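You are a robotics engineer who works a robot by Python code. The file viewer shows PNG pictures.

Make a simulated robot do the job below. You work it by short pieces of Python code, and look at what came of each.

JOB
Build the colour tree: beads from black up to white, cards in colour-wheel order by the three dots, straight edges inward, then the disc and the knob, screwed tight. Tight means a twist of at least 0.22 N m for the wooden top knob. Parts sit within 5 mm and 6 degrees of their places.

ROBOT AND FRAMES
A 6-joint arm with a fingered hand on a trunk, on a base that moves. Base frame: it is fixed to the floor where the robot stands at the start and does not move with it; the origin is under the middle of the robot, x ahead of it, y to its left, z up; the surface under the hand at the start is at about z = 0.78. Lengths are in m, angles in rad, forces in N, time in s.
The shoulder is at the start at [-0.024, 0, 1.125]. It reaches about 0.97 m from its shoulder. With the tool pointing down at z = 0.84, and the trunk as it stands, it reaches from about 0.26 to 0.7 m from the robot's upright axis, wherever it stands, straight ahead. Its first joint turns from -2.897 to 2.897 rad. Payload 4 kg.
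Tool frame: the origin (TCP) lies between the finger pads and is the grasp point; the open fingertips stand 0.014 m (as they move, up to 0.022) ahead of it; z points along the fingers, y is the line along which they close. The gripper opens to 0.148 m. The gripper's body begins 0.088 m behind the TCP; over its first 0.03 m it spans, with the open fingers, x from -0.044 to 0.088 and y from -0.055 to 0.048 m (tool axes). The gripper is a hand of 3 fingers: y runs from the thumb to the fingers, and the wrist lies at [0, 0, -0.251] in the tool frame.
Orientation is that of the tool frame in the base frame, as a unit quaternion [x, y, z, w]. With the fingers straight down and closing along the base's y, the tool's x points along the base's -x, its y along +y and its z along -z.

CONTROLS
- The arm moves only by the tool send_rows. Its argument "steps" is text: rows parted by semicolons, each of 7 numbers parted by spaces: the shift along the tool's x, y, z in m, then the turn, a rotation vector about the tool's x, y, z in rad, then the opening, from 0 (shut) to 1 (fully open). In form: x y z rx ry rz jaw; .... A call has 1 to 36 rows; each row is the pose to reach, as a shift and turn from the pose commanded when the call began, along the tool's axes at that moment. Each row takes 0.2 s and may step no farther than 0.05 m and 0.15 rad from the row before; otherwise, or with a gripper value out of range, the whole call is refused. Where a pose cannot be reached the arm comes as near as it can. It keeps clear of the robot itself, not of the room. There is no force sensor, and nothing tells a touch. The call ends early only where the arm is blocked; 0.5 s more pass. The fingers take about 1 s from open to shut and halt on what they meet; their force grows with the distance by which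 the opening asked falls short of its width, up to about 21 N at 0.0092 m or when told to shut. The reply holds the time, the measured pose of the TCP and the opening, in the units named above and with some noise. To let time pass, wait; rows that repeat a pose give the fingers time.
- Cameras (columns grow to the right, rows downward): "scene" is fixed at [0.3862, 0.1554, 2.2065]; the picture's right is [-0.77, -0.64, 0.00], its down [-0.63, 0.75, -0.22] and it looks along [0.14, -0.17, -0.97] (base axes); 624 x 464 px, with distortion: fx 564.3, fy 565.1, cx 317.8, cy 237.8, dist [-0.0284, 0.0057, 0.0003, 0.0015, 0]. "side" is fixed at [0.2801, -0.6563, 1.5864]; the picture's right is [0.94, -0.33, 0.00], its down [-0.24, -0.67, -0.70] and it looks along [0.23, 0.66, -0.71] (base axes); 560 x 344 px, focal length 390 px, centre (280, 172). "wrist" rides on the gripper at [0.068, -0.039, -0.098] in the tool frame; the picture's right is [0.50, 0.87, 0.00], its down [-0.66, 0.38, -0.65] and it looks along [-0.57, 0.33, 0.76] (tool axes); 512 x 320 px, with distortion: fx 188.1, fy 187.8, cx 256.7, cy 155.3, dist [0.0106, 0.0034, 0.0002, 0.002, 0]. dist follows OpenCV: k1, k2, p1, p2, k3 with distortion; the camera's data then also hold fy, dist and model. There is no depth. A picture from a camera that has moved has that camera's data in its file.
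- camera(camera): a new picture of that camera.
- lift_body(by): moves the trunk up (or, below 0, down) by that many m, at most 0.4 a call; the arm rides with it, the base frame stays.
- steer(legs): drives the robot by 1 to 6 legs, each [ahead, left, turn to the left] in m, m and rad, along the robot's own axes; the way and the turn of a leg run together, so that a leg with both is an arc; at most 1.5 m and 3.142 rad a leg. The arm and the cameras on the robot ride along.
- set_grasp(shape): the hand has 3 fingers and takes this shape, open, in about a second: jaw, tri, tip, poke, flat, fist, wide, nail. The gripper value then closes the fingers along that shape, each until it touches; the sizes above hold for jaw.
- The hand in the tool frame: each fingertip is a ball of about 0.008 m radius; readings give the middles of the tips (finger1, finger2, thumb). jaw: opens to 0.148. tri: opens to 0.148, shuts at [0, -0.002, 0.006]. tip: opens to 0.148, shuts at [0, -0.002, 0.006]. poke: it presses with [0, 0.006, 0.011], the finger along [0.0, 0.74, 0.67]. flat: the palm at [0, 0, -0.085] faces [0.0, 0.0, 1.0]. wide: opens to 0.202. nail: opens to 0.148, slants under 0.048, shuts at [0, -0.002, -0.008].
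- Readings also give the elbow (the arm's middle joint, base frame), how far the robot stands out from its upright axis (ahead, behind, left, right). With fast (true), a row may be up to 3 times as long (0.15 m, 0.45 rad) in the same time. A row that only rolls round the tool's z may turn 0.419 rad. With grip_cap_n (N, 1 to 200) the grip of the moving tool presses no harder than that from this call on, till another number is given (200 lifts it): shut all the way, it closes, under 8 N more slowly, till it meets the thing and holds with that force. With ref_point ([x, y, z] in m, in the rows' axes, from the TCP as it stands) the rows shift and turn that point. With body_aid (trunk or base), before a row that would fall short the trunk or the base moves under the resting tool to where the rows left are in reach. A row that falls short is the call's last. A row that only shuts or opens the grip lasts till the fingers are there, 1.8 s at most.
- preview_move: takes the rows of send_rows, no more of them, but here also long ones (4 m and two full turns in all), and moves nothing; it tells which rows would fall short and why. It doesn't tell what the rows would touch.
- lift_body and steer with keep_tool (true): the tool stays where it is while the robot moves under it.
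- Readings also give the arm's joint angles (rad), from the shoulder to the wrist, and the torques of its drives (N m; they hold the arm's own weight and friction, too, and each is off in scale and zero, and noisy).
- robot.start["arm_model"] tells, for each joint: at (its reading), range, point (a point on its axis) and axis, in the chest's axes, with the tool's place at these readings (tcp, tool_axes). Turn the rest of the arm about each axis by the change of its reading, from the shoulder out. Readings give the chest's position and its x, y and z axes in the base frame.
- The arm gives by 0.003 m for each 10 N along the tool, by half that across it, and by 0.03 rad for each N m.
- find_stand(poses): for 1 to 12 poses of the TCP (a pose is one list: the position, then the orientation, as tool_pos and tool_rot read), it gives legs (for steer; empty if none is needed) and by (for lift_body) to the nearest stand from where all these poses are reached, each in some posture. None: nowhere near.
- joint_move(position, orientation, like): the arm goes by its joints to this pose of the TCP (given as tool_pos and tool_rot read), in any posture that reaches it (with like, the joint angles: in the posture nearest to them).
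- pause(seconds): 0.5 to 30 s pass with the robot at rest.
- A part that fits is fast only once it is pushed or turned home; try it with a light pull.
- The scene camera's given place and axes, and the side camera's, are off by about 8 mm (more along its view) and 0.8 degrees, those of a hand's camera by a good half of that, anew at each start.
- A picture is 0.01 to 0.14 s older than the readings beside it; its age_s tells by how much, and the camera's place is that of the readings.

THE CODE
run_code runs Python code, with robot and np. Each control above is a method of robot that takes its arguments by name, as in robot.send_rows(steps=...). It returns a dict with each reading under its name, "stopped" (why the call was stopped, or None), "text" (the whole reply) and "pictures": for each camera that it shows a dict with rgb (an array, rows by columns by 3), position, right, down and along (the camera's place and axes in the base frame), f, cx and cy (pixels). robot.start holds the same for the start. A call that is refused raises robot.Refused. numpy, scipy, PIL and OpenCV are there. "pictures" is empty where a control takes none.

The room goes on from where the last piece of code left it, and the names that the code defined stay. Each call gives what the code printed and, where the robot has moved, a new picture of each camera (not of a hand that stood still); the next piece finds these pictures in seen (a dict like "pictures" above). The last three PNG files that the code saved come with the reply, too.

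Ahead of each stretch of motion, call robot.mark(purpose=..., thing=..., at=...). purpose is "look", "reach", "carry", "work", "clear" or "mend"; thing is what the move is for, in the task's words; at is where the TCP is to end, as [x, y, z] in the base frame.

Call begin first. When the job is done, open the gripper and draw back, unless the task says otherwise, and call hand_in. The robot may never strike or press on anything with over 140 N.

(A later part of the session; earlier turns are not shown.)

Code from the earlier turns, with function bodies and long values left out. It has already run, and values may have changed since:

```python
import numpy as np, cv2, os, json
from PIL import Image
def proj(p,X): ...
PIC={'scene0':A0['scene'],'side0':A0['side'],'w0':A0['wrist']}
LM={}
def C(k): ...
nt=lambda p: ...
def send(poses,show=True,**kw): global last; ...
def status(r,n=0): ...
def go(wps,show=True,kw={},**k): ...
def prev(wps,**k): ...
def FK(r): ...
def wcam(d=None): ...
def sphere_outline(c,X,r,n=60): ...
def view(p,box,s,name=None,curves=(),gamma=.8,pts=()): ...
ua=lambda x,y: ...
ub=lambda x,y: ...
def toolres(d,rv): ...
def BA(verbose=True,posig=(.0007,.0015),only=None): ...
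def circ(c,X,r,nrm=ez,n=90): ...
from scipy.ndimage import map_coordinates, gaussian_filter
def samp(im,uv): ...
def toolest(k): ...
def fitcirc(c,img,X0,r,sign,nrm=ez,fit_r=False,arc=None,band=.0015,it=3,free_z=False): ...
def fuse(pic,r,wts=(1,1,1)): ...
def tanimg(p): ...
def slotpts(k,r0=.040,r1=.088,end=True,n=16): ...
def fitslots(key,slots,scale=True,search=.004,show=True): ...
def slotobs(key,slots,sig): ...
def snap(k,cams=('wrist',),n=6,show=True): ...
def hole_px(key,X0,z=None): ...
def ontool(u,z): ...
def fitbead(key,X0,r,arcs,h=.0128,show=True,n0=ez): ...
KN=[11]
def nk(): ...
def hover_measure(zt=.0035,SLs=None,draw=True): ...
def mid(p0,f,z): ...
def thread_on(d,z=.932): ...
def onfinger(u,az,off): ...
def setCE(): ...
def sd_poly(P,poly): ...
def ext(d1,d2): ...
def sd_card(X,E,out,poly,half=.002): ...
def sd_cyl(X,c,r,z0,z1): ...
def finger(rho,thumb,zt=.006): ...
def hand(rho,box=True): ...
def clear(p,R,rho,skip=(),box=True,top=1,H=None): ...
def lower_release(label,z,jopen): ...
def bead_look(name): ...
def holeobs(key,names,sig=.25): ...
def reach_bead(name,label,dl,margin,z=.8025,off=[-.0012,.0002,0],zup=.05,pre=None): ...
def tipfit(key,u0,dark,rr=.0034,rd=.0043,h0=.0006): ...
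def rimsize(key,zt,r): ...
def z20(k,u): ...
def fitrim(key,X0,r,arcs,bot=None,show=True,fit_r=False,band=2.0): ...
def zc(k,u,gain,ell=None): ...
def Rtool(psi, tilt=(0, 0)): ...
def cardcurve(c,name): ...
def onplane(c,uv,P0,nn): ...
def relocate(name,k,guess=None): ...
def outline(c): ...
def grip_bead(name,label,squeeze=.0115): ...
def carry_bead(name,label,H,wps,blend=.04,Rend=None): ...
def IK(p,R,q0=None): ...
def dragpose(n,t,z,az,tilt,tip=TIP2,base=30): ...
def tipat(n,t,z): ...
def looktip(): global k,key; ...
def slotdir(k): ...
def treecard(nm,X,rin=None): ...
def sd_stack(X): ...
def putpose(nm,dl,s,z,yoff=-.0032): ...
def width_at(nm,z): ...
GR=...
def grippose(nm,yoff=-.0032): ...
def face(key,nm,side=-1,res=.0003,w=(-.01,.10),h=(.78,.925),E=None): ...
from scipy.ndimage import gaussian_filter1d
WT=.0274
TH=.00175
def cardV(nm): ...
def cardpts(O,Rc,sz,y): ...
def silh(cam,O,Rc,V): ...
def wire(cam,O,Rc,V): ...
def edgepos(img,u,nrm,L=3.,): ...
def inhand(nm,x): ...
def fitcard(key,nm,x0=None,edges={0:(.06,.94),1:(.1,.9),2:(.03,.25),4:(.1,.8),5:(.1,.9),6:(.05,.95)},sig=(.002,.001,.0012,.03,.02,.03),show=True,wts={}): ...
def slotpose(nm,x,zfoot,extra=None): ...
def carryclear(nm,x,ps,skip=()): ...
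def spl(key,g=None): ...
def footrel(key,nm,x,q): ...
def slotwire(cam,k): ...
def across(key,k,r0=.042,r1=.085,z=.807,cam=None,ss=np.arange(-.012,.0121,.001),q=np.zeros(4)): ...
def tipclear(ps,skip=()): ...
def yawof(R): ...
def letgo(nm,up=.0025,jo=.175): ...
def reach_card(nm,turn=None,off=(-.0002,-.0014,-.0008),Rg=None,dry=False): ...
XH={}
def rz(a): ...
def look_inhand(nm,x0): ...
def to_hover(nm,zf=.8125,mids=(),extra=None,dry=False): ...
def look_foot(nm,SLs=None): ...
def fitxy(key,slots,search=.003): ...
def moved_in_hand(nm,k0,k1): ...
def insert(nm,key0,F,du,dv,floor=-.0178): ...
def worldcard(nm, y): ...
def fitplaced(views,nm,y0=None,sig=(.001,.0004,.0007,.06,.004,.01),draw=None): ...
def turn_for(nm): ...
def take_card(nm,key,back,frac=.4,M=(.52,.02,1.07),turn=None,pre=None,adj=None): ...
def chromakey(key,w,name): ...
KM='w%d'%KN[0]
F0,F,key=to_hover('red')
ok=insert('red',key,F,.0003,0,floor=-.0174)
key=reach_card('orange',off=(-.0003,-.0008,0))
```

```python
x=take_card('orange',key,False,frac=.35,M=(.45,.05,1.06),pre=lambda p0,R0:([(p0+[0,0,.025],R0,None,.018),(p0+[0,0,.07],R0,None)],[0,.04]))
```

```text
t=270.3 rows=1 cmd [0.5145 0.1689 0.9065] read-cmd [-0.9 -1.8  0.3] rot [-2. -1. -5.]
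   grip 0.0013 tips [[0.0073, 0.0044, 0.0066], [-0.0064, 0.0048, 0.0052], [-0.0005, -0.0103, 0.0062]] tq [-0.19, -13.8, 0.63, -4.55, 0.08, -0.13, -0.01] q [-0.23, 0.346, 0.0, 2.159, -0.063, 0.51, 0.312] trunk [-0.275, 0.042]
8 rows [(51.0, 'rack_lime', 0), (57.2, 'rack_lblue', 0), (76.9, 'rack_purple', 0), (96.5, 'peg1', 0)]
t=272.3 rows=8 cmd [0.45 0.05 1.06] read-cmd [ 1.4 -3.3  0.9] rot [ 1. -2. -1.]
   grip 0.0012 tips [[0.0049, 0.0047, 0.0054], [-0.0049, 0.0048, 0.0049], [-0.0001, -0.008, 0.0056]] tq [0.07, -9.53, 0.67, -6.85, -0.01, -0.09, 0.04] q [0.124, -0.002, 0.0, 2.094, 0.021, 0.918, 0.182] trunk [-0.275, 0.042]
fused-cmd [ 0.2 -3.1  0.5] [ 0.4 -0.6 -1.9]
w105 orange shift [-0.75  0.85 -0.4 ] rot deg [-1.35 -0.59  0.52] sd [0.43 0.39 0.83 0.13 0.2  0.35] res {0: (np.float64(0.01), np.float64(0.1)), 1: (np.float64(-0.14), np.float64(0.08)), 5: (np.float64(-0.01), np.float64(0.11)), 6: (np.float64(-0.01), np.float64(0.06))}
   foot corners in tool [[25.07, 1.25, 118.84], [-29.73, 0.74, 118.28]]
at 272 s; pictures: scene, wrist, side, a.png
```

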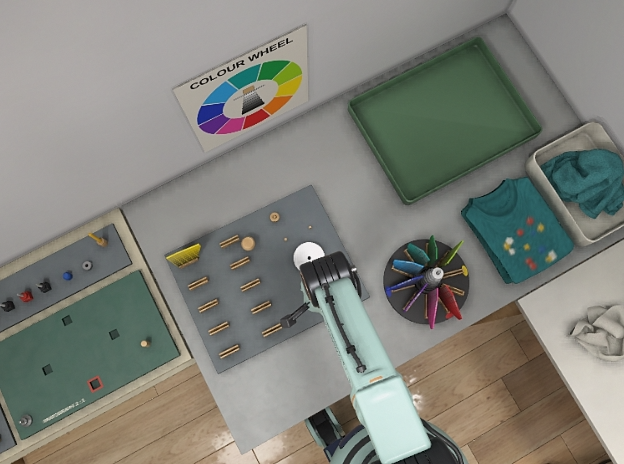

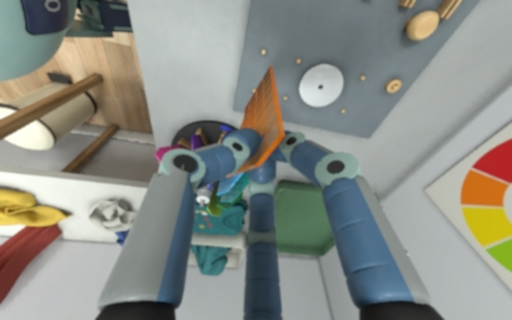

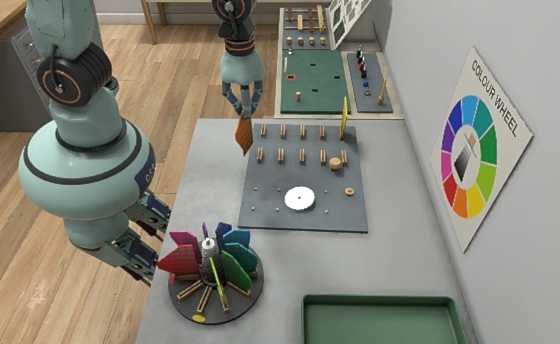

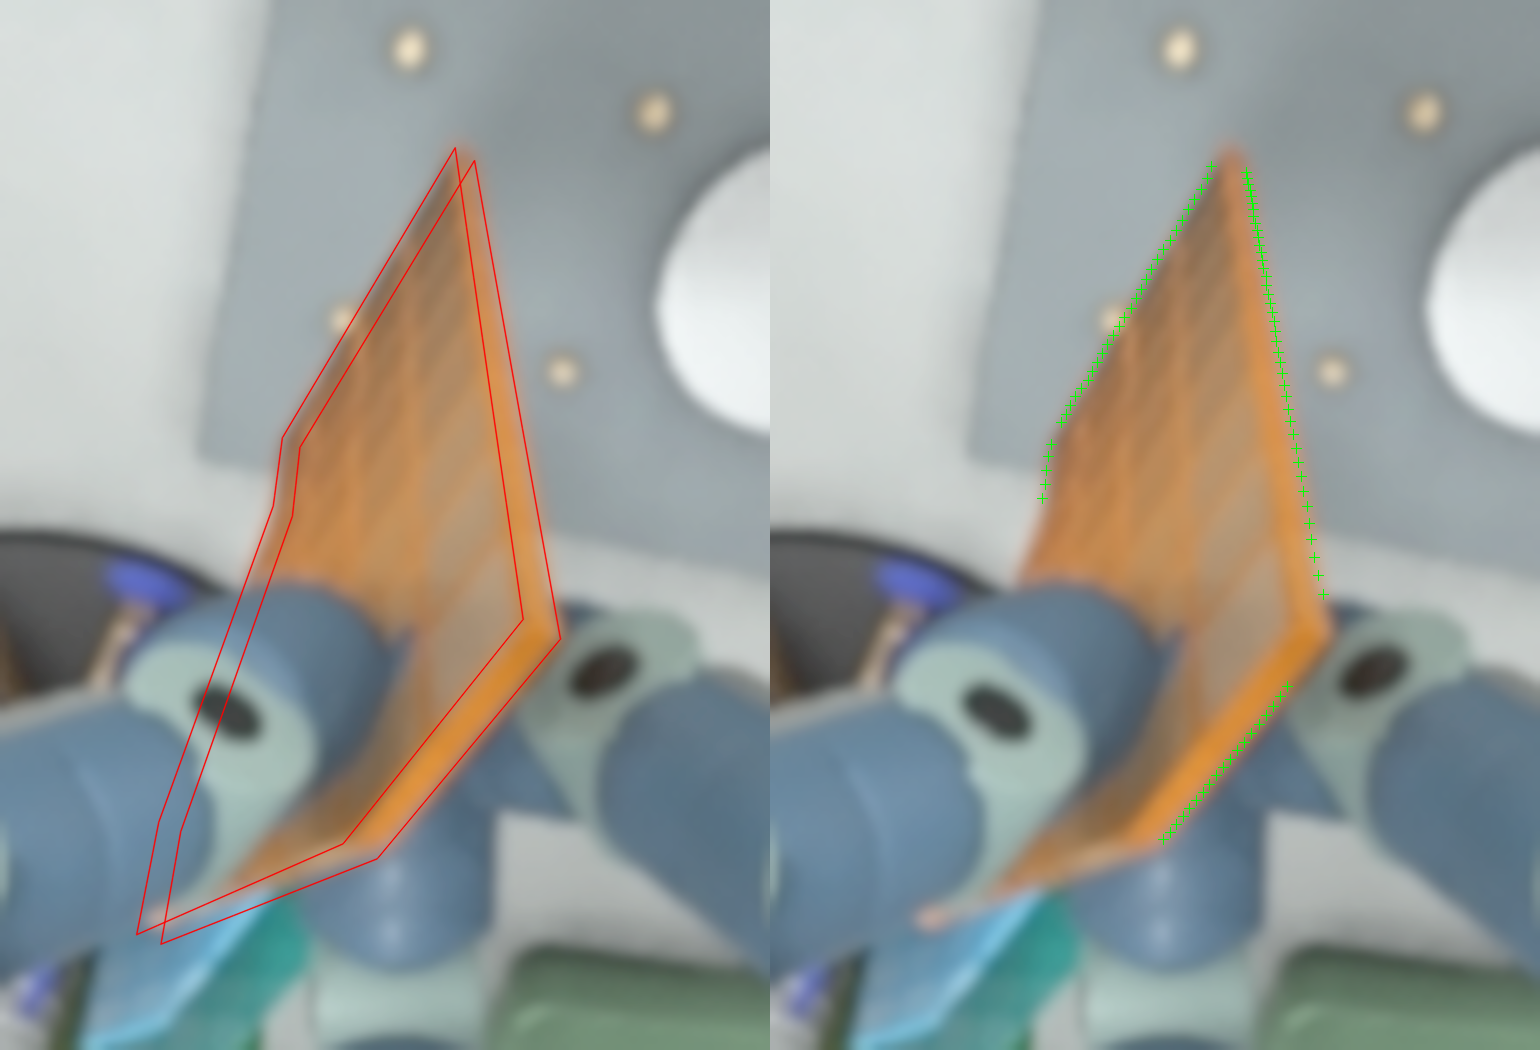

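```python
KM='w%d'%KN[0]
F0,F,key=to_hover('orange'); print('moved in hand px',moved_in_hand('orange',KM,key))
```

```text
14 rows [(3.8, 'stack', 13), (17.3, 'tree_red', 9), (30.8, 'tree_lime', 13), (36.5, 'tree_pink', 9)]
t=275.6 rows=14 cmd [ 0.2397 -0.1969  0.9311] read-cmd [-0.7 -0.6  0.3] rot [-4.  4.  4.]
   grip 0.0012 tips [[0.0049, 0.0047, 0.0054], [-0.005, 0.004, 0.0054], [-0.0001, -0.008, 0.0056]] tq [2.25, -15.53, 0.53, -5.15, 0.11, -0.17, -0.02] q [0.923, 0.417, 0.0, 1.995, 0.176, 0.679, -0.218] trunk [-0.275, 0.042]
fused-cmd [-0.5 -0.9  0.9] [-2.8  2.6  4. ]
foot by readings [[34.92, 0.21, 6.36], [89.72, 0.43, 6.54]] [ 0.1  -0.19  0.23]
   tree offset [-1.64 -1.41] score 20.0
foot by slots    [[32.91, -0.67, 6.36], [87.71, -0.62, 6.54]]
moved in hand px [-0.1, -0.5]
at 276 s; pictures: scene, wrist, side, a.png
```

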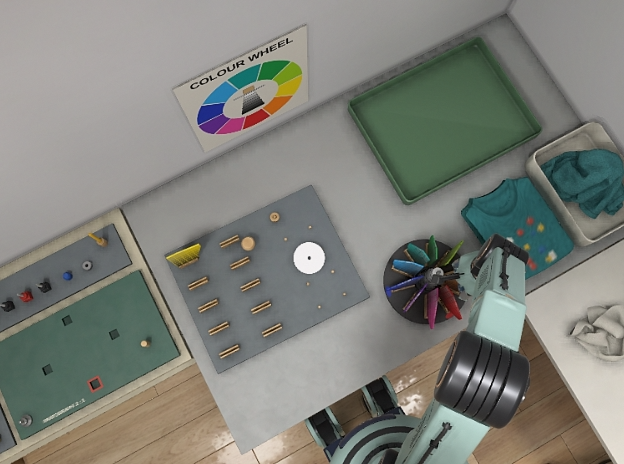

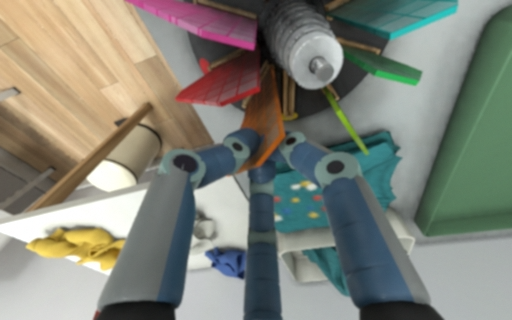

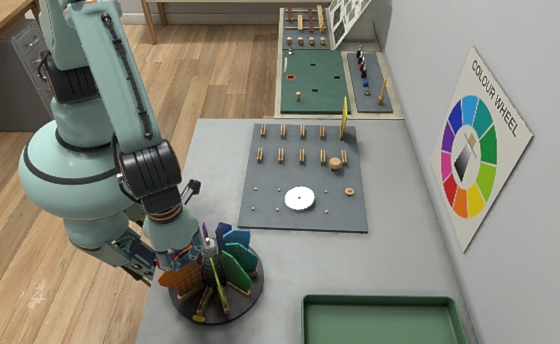

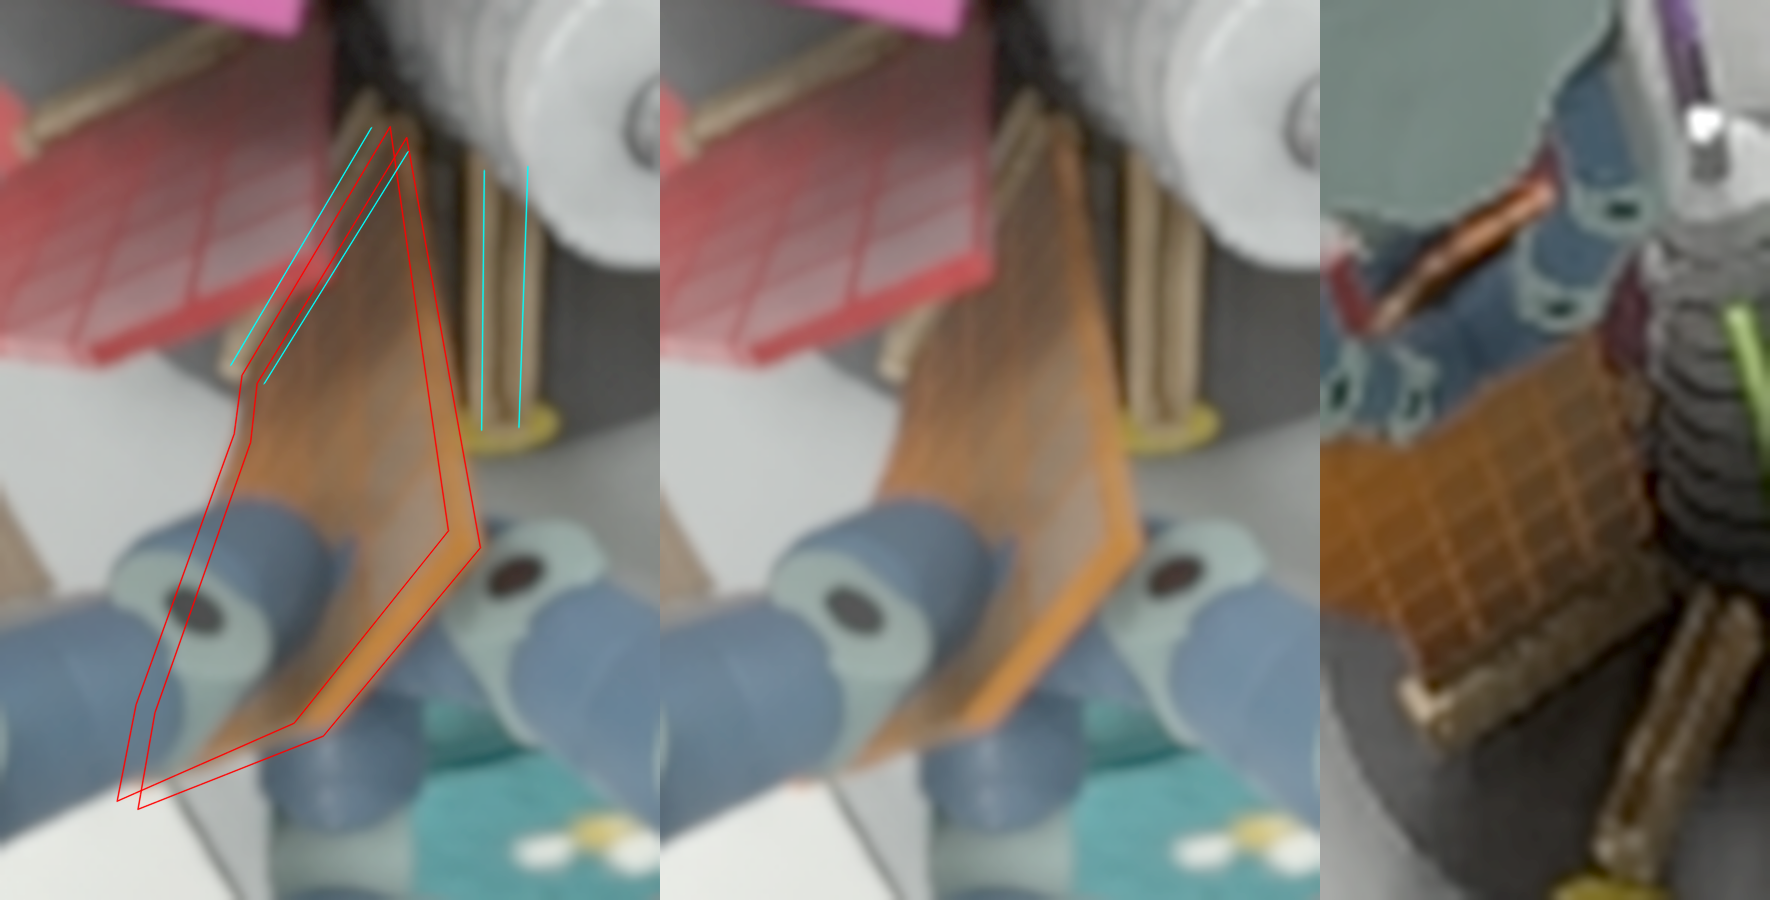

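```python
ok=insert('orange',key,F0,-.0003,-.0004,floor=-.0174); print(ok)
```

```text
t=276.3 rows=2 cmd [ 0.2398 -0.1964  0.9201] read-cmd [-0.9 -0.4  1.6] rot [-4.  4.  4.]
   grip 0.0012 tips [[0.0049, 0.0047, 0.0054], [-0.005, 0.004, 0.0054], [-0.0001, -0.008, 0.0056]] tq [1.52, -15.28, 0.58, -4.83, 0.11, -0.14, 0.07] q [0.92, 0.438, 0.0, 2.002, 0.182, 0.651, -0.222] trunk [-0.275, 0.042]
fused-cmd [-0.5 -0.8  0.8] [-3.4  2.6  3.6]
mouth: foot [[34.64, -0.21, -4.77], [89.44, -0.02, -4.57]] moved px [0.1, 0.0] dT [-0.73  0.25  0.05  0.32  0.    0.03  0.09]
t=277.2 rows=3 cmd [ 0.2398 -0.1964  0.9056] read-cmd [-0.1 -1.2  1.4] rot [-6.  3.  4.]
   grip 0.0013 tips [[0.0049, 0.0047, 0.0054], [-0.005, 0.004, 0.0054], [-0.0001, -0.008, 0.0056]] tq [1.28, -13.96, 0.69, -3.77, 0.2, -0.05, 0.01] q [0.916, 0.468, 0.0, 2.005, 0.19, 0.616, -0.229] trunk [-0.275, 0.042]
fused-cmd [-0.3 -1.6  1. ] [-4.3  3.   5. ]
floor: foot [[34.79, 0.6, -19.04], [89.59, 0.87, -18.81]] moved px [-0.1, 0.2] dT [-0.97  1.57  0.16  1.38  0.09  0.12  0.03]
True
at 277 s; pictures: scene, wrist, side, a.png
```

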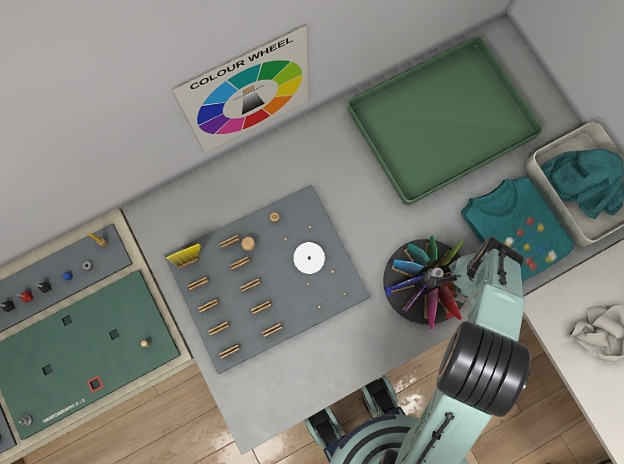

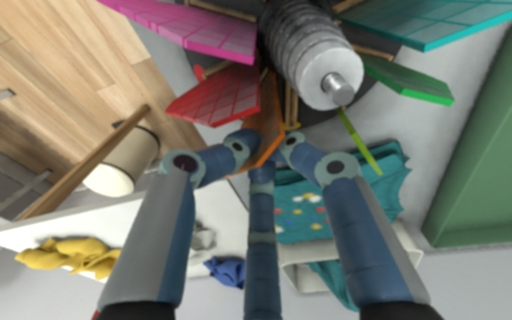

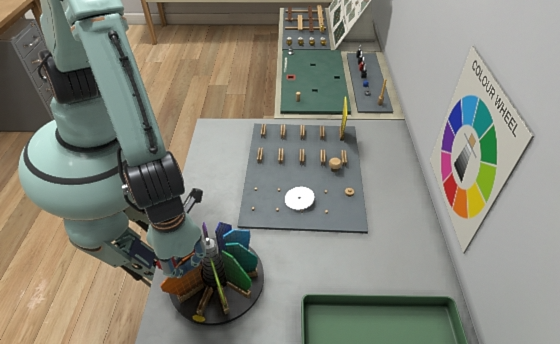

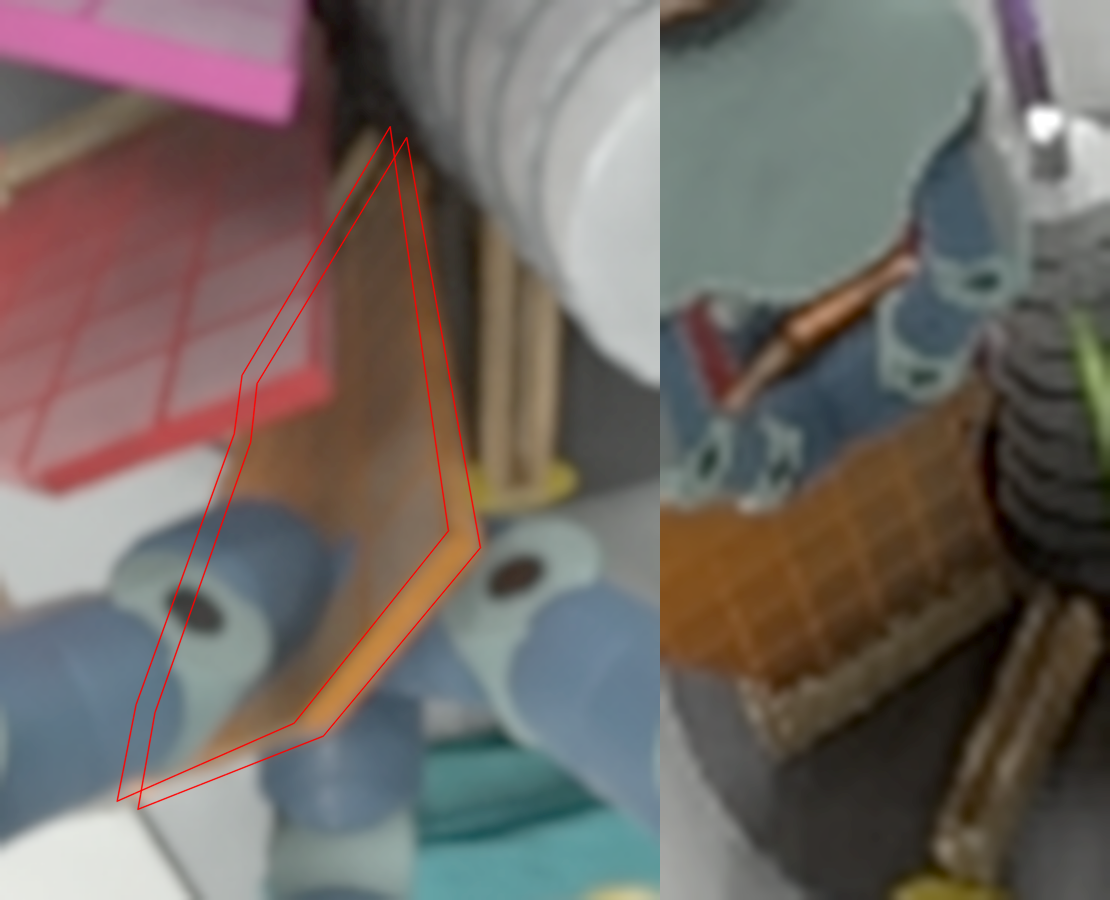

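```python
def leaned(nm,X,lean):
    O,Rc=worldcard(nm,np.r_[0,0,0,np.radians(lean),0,0]); Y=(X-O)@Rc
    return ext(sd_poly(Y[:,[0,2]],cardV(nm)),np.abs(Y[:,1])-TH)
yl=fitplaced({'side104':{5:(.1,.9),4:(.1,.9)}},'lime') if 'side104' in PIC else None
for s,d in((.04,.016),(.045,.017),(.05,.0185),(.055,.02)):
    GR['yellow']=(s,d); p,R=slotpose('yellow',np.r_[0,.0005,0,np.radians([-1.2,0,0])],.789); o=[]
    for rho in(.009,.0175):
        Hh,lab=hand(rho); X=p+Hh[:,:3]@R.T
        o.append([round(float((f-Hh[:,3]).min()*1e3),1) for f in (leaned('orange',X,0),leaned('lime',X,2.5),leaned('lime',X,-2.5),sd_stack(X))])
    print(s,d,'local depth at outer finger %.1f'%((np.interp(s+.007,[WT,.079],[.9165,.903])-(.9165-d))*1e3),o)
```

```text
lime shift [ 0. -0. -0.] lean,pitch,yaw [ 1.9  0.  -0.2]
0.04 0.016 local depth at outer finger 10.9 [[17.3, 1.7, 10.2, 28.7], [13.7, -4.4, 4.8, 25.3]]
0.045 0.017 local depth at outer finger 10.6 [[20.4, 3.3, 12.0, 32.6], [16.9, -2.0, 6.8, 29.3]]
0.05 0.0185 local depth at outer finger 10.8 [[23.4, 5.0, 13.5, 36.2], [19.9, -0.3, 8.9, 33.0]]
0.055 0.02 local depth at outer finger 10.9 [[26.4, 6.6, 15.3, 39.9], [22.9, 1.4, 10.5, 36.9]]
at 277 s; pictures: none, as the robot has not moved
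```

```python
GR['yellow']=(.052,.019)
letgo('orange',up=0,jo=.135); key=reach_card('yellow',off=(-.0003,-.0008,-.0004))
```

```text
20 rows; clearance [(3.7, 'yellow', 17), (13.3, 'stack', 1), (31.1, 'tree_orange', 0), (31.8, 'tree_red', 0)]
t=282.8 rows=20 cmd [0.7774 0.1537 0.9039] read-cmd [0.2 1.7 1.8] rot [-1.  2.  0.]
   grip 0.033 tips [[0.0202, 0.0116, 0.0064], [-0.0195, 0.0124, 0.0065], [-0.0004, -0.0243, 0.0058]] tq [-0.57, -23.84, 0.61, -6.9, 0.07, -0.18, 0.01] q [-0.269, 0.923, 0.0, 0.988, -0.038, 1.103, 0.311] trunk [-0.275, 0.042]
fused-cmd [-0.2  0.2  1.1] [ 0.8  1.2 -2.2]
hand - planned [-0.3  0.9  1.5]
at 283 s; pictures: scene, wrist, side, a.png
```

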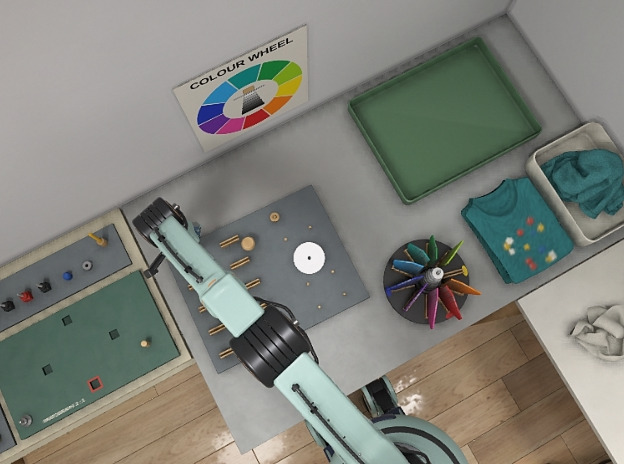

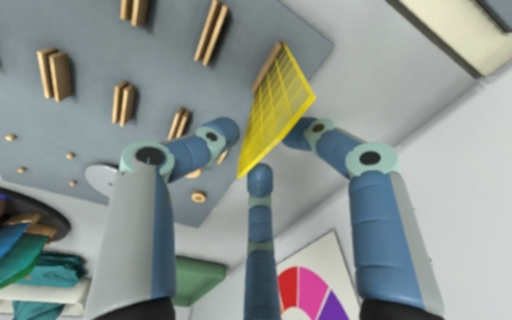

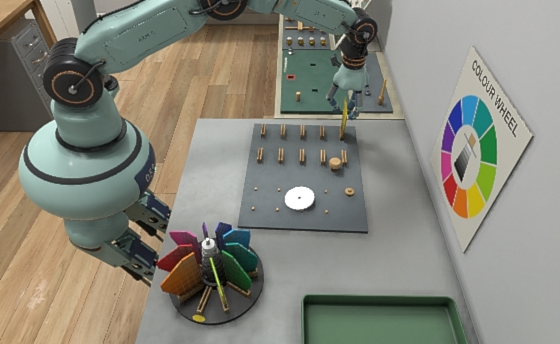

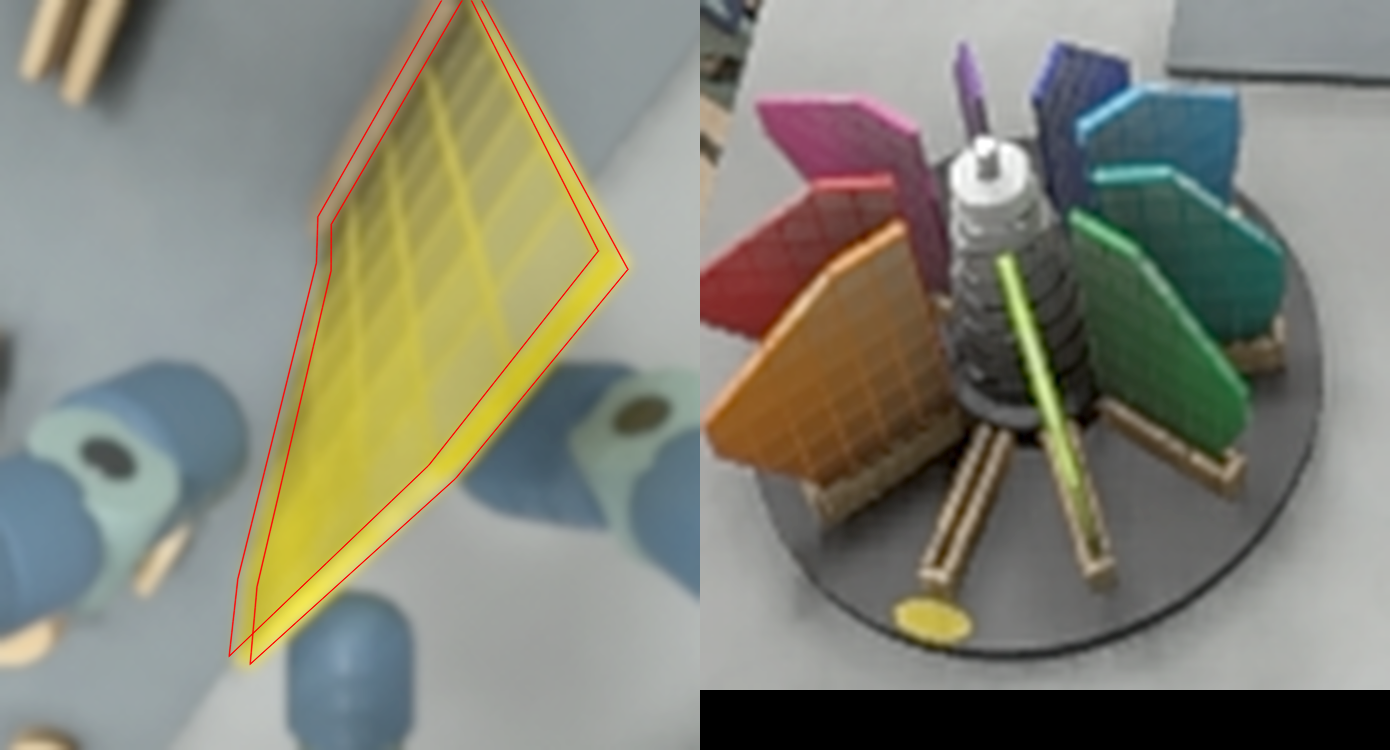

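```python
x=take_card('yellow',key,False,frac=.55,M=(.47,-.02,1.065),adj=np.array([0,0,-.0012]),pre=lambda p0,R0:([(p0+[0,0,.025],R0,None,.018),(p0+[0,0,.085],R0,None)],[0,.05]))
KM='w%d'%KN[0]; O,Rc=inhand('yellow',x); view(PIC[KM],(215,25,335,195),6,'a.png',wire(wcam(),O,Rc,cardV('yellow')),.7);
```

```text
t=284.7 rows=2 cmd [0.7774 0.1537 0.9027] read-cmd [-1.4 -0.4  1.6] rot [-1.  2.  0.]
   grip 0.0024 tips [[0.0063, 0.0043, 0.0052], [-0.0054, 0.0044, 0.0055], [-0.0005, -0.009, 0.0062]] tq [-0.59, -23.09, 0.61, -7.37, 0.03, -0.12, 0.01] q [-0.269, 0.922, 0.0, 0.995, -0.038, 1.098, 0.309] trunk [-0.275, 0.042]
13 rows [(53.0, 'rack_teal', 0), (57.4, 'rack_red', 0), (78.4, 'rack_blue', 0), (80.8, 'knob', 5)]
t=287.7 rows=13 cmd [ 0.47  -0.02   1.065] read-cmd [-2.6 -1.3  2. ] rot [-3. -2.  3.]
   grip 0.0022 tips [[0.0041, 0.004, 0.0049], [-0.0054, 0.0044, 0.0055], [-0.0001, -0.0082, 0.0052]] tq [0.19, -11.65, 0.6, -7.09, 0.0, -0.05, 0.03] q [0.25, 0.115, 0.0, 1.92, 0.038, 0.976, -0.136] trunk [-0.275, 0.042]
fused-cmd [-2.4 -1.7  1.8] [-2.4 -1.5  3.3]
w110 yellow shift [0.07 0.15 0.02] rot deg [-1.71 -2.    0.06] sd [0.17 0.37 0.74 0.12 0.12 0.34] res {0: (np.float64(0.02), np.float64(0.19)), 1: (np.float64(-0.28), np.float64(0.11)), 5: (np.float64(0.0), np.float64(0.08)), 6: (np.float64(-0.03), np.float64(0.2))}
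   foot corners in tool [[48.2, 1.02, 117.71], [-6.56, 0.93, 115.8]]
at 288 s; pictures: scene, wrist, side, a.png
```

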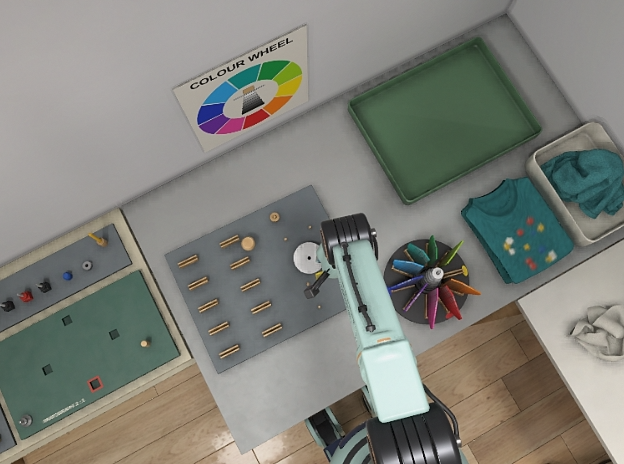

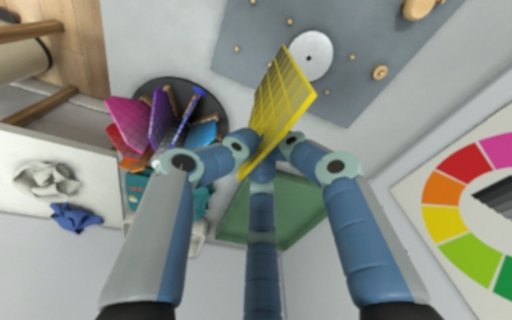

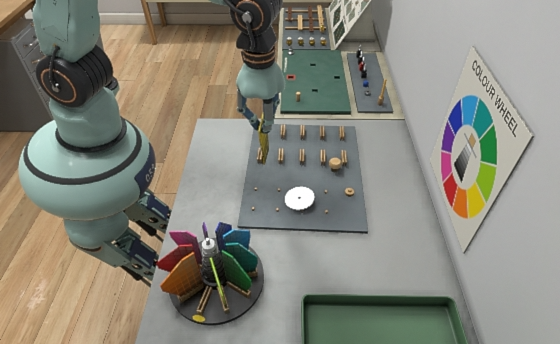

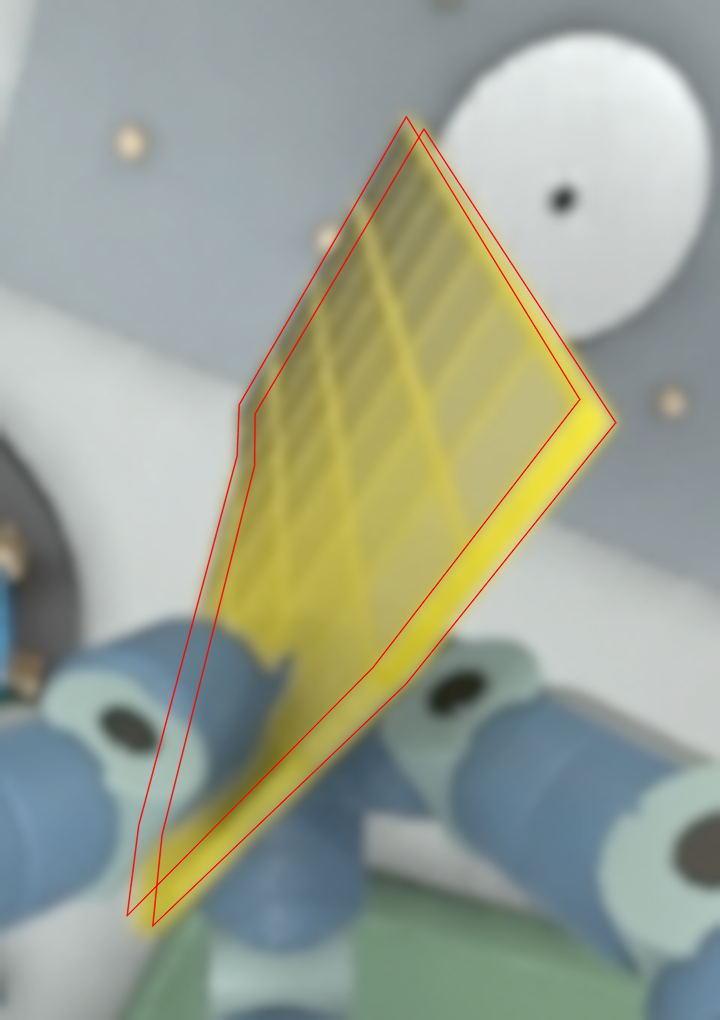

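```python
F0,F,key=to_hover('yellow'); print('moved in hand px',moved_in_hand('yellow',KM,key))
xy_=fitcard(key,'yellow',XH['yellow'],edges={5:(.1,.9),6:(.05,.7),4:(.1,.5)},sig=(.001,.001,.0006,.005,.02,.03)); xy0=fitcard(KM,'yellow',XH['yellow'],edges={5:(.1,.9),6:(.05,.7),4:(.1,.5)},sig=(.001,.001,.0006,.005,.02,.03))
O,Rc=inhand('yellow',XH['yellow']); c=C(key); c['position']=c['position']-[-.00065,.00015,0]
Image.fromarray(np.hstack([view(PIC[key],(215,15,345,185),6,None,wire(wcam(),O,Rc,cardV('yellow'))+slotwire(c,6)+slotwire(c,7),.6),view(PIC[key],(215,15,345,185),6,None,[],.55)])).save('a.png')
```

```text
14 rows [(3.8, 'stack', 13), (17.6, 'tree_orange', 9), (18.0, 'tree_lime', 9), (36.7, 'tree_red', 9)]
t=290.9 rows=14 cmd [ 0.249  -0.2478  0.9284] read-cmd [-0.9  0.6 -0.1] rot [1. 1. 1.]
   grip 0.0022 tips [[0.0041, 0.004, 0.0049], [-0.0054, 0.0044, 0.0055], [-0.0001, -0.0082, 0.0052]] tq [2.25, -17.79, 0.7, -5.6, 0.07, -0.13, 0.0] q [0.932, 0.536, 0.0, 1.787, 0.157, 0.792, -0.82] trunk [-0.275, 0.042]
fused-cmd [-0.6  0.2 -0.6] [1.  1.7 1.3]
foot by readings [[33.68, -1.15, 4.93], [88.48, -1.08, 4.94]] [-0.11 -0.01  0.08]
moved in hand px [0.25, 0.0]
w111 yellow shift [ 0.14  0.74 -0.14] rot deg [-1.75 -2.67 -0.73] sd [0.16 0.34 0.6  0.29 0.2  0.2 ] res {5: (np.float64(0.03), np.float64(0.19)), 6: (np.float64(-0.01), np.float64(0.32)), 4: (np.float64(-0.08), np.float64(0.11))}
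   foot corners in tool [[46.99, 1.0, 118.12], [-7.75, 1.66, 115.56]]
w110 yellow shift [ 0.13  0.7  -0.12] rot deg [-1.77 -2.04 -0.79] sd [0.16 0.34 0.59 0.29 0.2  0.2 ] res {5: (np.float64(0.02), np.float64(0.18)), 6: (np.float64(-0.0), np.float64(0.09)), 4: (np.float64(-0.06), np.float64(0.13))}
   foot corners in tool [[48.21, 0.93, 117.62], [-6.55, 1.65, 115.66]]
at 291 s; pictures: scene, wrist, side, a.png
```

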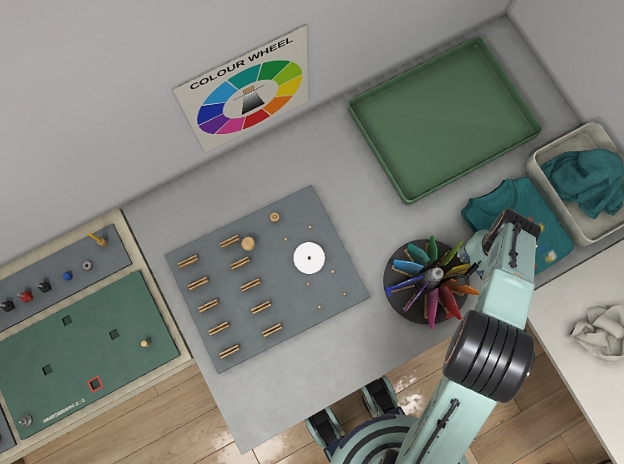

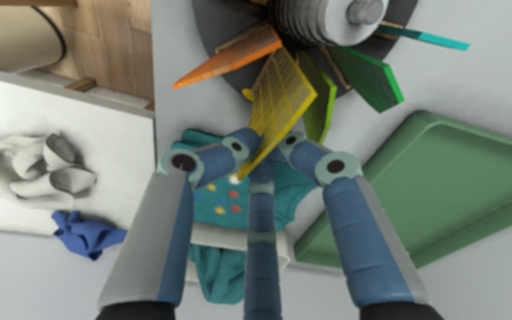

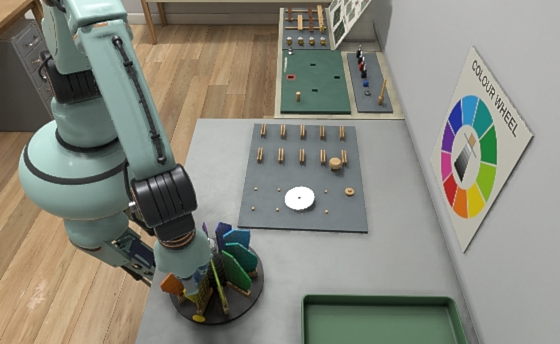

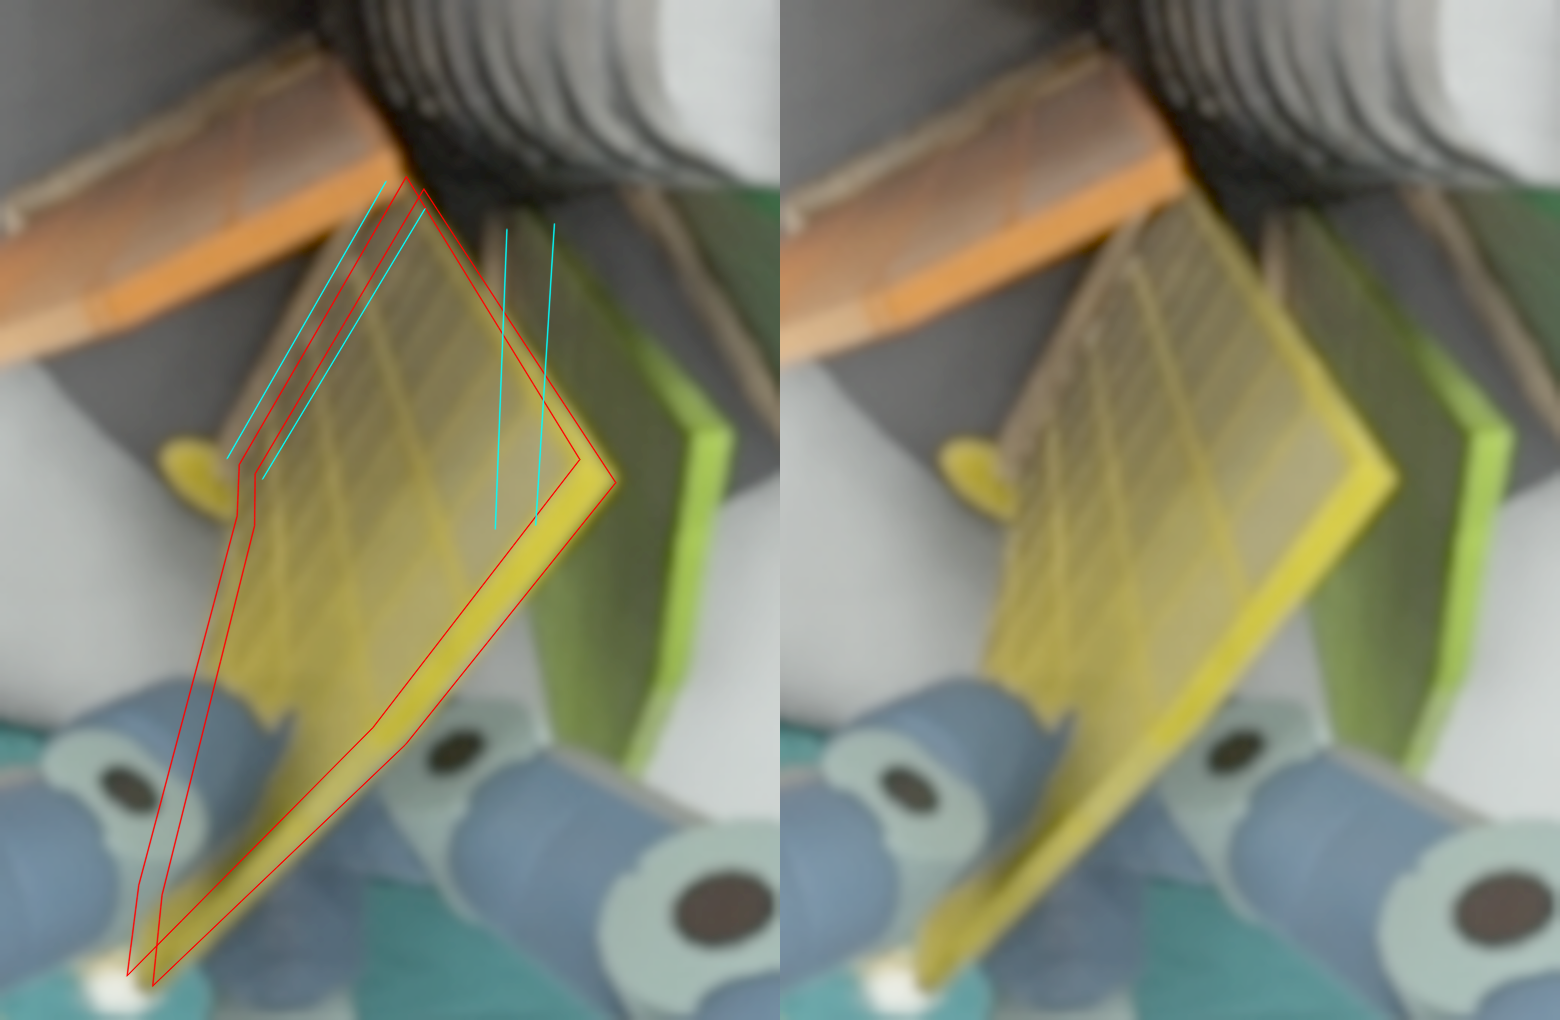

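```python
O,Rc=inhand('yellow',XH['yellow']); ss=np.arange(.004,.05,.0001)
for z0,z1 in((.01,.035),(.04,.07),(.075,.105)):
    out=[]
    for kk in(KM,key):
        f=PIC[kk]['f32']; g=(f[...,0]+f[...,1])/2-f[...,2]
        pr=np.array([map_coordinates(g,proj(wcam(),cardpts(O,Rc,np.c_[np.full(20,s),np.linspace(z0,z1,20)],-TH)).T[::-1],order=3).mean() for s in ss]); pr=gaussian_filter1d(pr,4)-gaussian_filter1d(pr,25)
        out.append([round(ss[m_][pr[m_].argmax()]*1e3,1) for m_ in[np.abs(ss-c0)<.004 for c0 in(.0137,.0274,.041)]])
    print(z0,z1,out)
```

```text
0.01 0.035 [[np.float64(14.3), np.float64(28.5), np.float64(42.4)], [np.float64(14.7), np.float64(28.7), np.float64(42.8)]]
0.04 0.07 [[np.float64(14.3), np.float64(28.3), np.float64(41.8)], [np.float64(14.6), np.float64(28.4), np.float64(41.9)]]
0.075 0.105 [[np.float64(14.3), np.float64(28.2), np.float64(42.7)], [np.float64(14.4), np.float64(28.2), np.float64(44.5)]]
at 291 s; pictures: none, as the robot has not moved
```

```python
ok=insert('yellow',key,F0,.0002,.0003,floor=-.0174); print(ok)
kk='w%d'%KN[0]; view(PIC[kk],(200,15,380,195),6,'a.png',wire(wcam(),O,Rc,cardV('yellow')),.6);
```

```text
t=291.7 rows=2 cmd [ 0.2491 -0.2481  0.919 ] read-cmd [-1.1  0.5 -0.3] rot [-0. -1.  1.]
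   grip 0.0022 tips [[0.0041, 0.004, 0.0049], [-0.0054, 0.0044, 0.0055], [-0.0001, -0.0082, 0.0052]] tq [2.05, -17.11, 0.68, -5.24, 0.05, -0.11, 0.01] q [0.932, 0.553, 0.0, 1.789, 0.162, 0.771, -0.826] trunk [-0.275, 0.042]
fused-cmd [-1.  -0.1 -0.1] [-0.4  0.5  1.1]
mouth: foot [[34.43, -0.76, -4.09], [89.23, -0.7, -4.06]] moved px [-0.15, -0.1] dT [-0.2   0.68 -0.02  0.36 -0.02  0.02  0.01]
t=292.6 rows=3 cmd [ 0.2491 -0.2481  0.9039] read-cmd [-0.9 -0.8  0.9] rot [-3. -0.  1.]
   grip 0.0028 tips [[0.0041, 0.004, 0.0049], [-0.0054, 0.0044, 0.0055], [-0.0001, -0.0082, 0.0052]] tq [2.45, -16.57, 0.66, -4.62, 0.0, -0.17, -0.03] q [0.927, 0.579, 0.0, 1.789, 0.166, 0.745, -0.827] trunk [-0.275, 0.042]
fused-cmd [-0.5 -1.   1.2] [-1.3  0.6  1.7]
floor: foot [[34.93, 0.16, -17.89], [89.73, 0.26, -17.82]] moved px [-0.55, 0.0] dT [ 0.2   1.22 -0.04  0.98 -0.07 -0.04 -0.03]
True
at 293 s; pictures: scene, wrist, side, a.png
```

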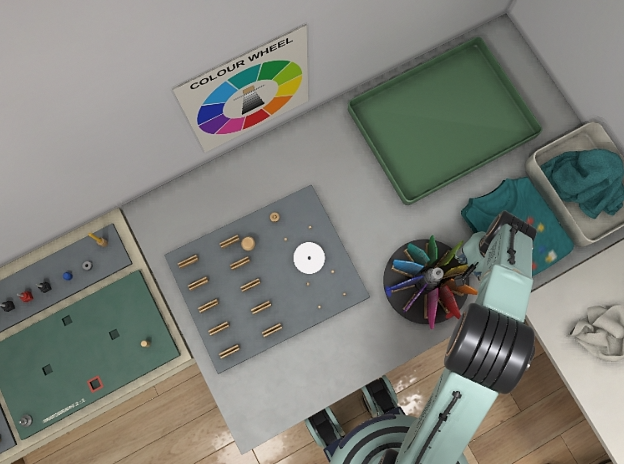

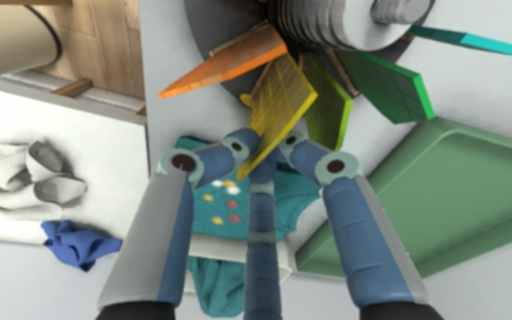

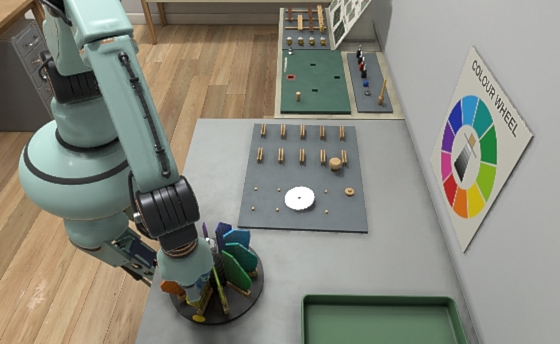

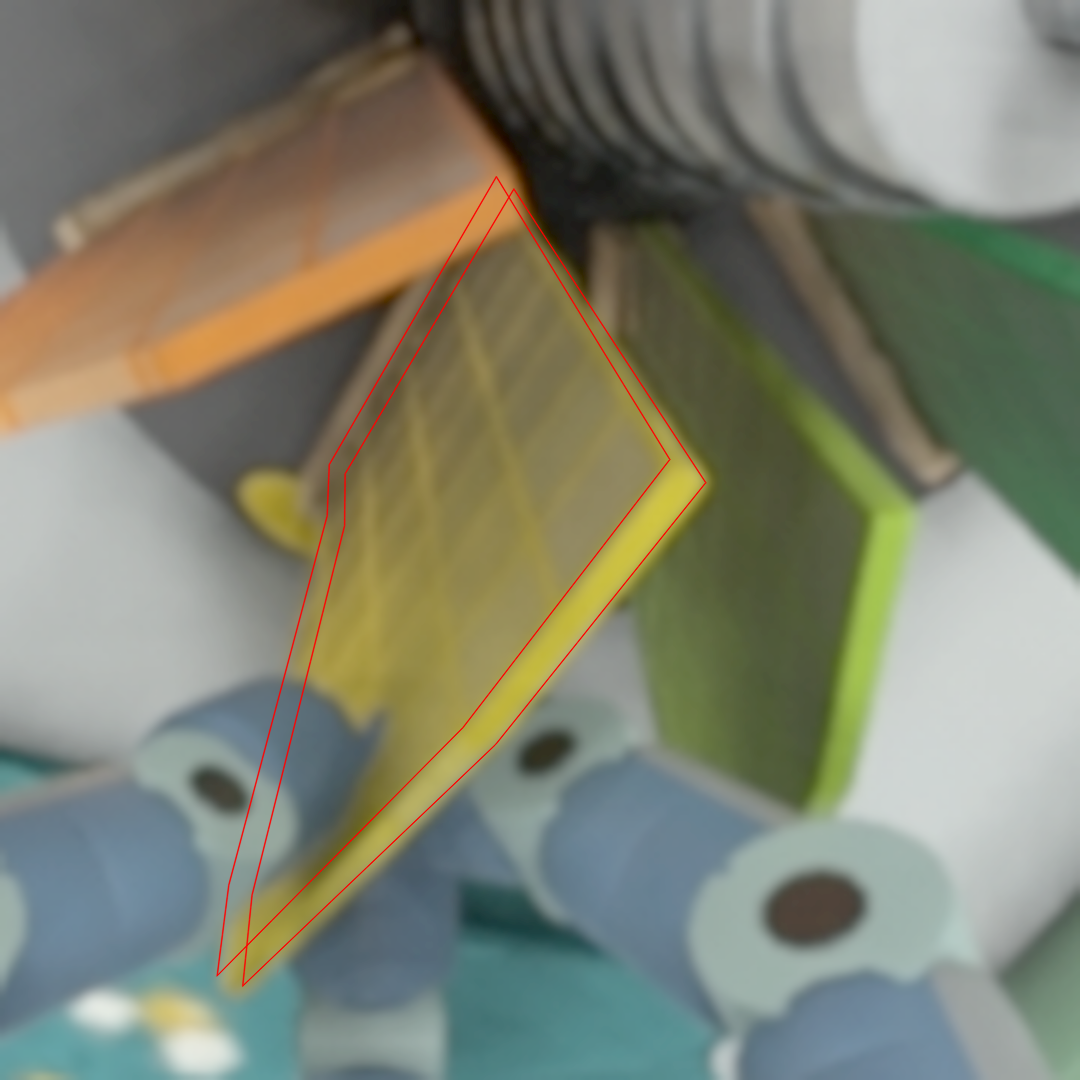

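```python
D0=LM['disc'].copy(); ims=[]
for kk in('w52','w53','w56','w57','w11','w12','w2','w3','w16','w20'):
    c=C(kk); u=proj(c,D0)[0]; d=np.linalg.norm(c['position']-D0); print(kk,u.round(0),'dist %.3f elev %.0f'%(d,np.degrees(np.arcsin((c['position'][2]-D0[2])/d))),(np.array(nt(c['position']))-nt(D0)).round(3))
    if 20<u[0]<492 and 10<u[1]<310:
        x0,y0=int(np.clip(u[0]-75,0,362)),int(np.clip(u[1]-60,0,200)); im=view(PIC[kk],(x0,y0,x0+150,y0+120),3.4,None,[],1.); cv2.putText(im,kk,(5,20),0,.7,(255,0,0),2); ims.append(im)
while len(ims)%3: ims.append(ims[0]*0)
Image.fromarray(np.vstack([np.hstack(ims[i:i+3]) for i in range(0,len(ims),3)])).save('a.png')
```

```text
w52 [119. 100.] dist 0.162 elev 48 [-0.039  0.1    0.121]
w53 [ 96. 119.] dist 0.149 elev 42 [-0.041  0.104  0.099]
w56 [ 621. -109.] dist 0.148 elev 42 [ 0.09  -0.064  0.1  ]
w57 [ 622. -109.] dist 0.148 elev 42 [ 0.089 -0.064  0.099]
w11 [ 509. -170.] dist 0.124 elev 53 [ 0.032 -0.067  0.1  ]
w12 [ 510. -170.] dist 0.124 elev 53 [ 0.032 -0.067  0.099]
w2 [ 275. -108.] dist 0.166 elev 77 [0.035 0.011 0.162]
w3 [ 265. -231.] dist 0.105 elev 69 [0.034 0.018 0.098]
w16 [183. 213.] dist 0.200 elev 30 [-0.124 -0.121  0.099]
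w20 [127. 166.] dist 0.168 elev 36 [-0.122 -0.058  0.1  ]
at 293 s; pictures: a.png
```

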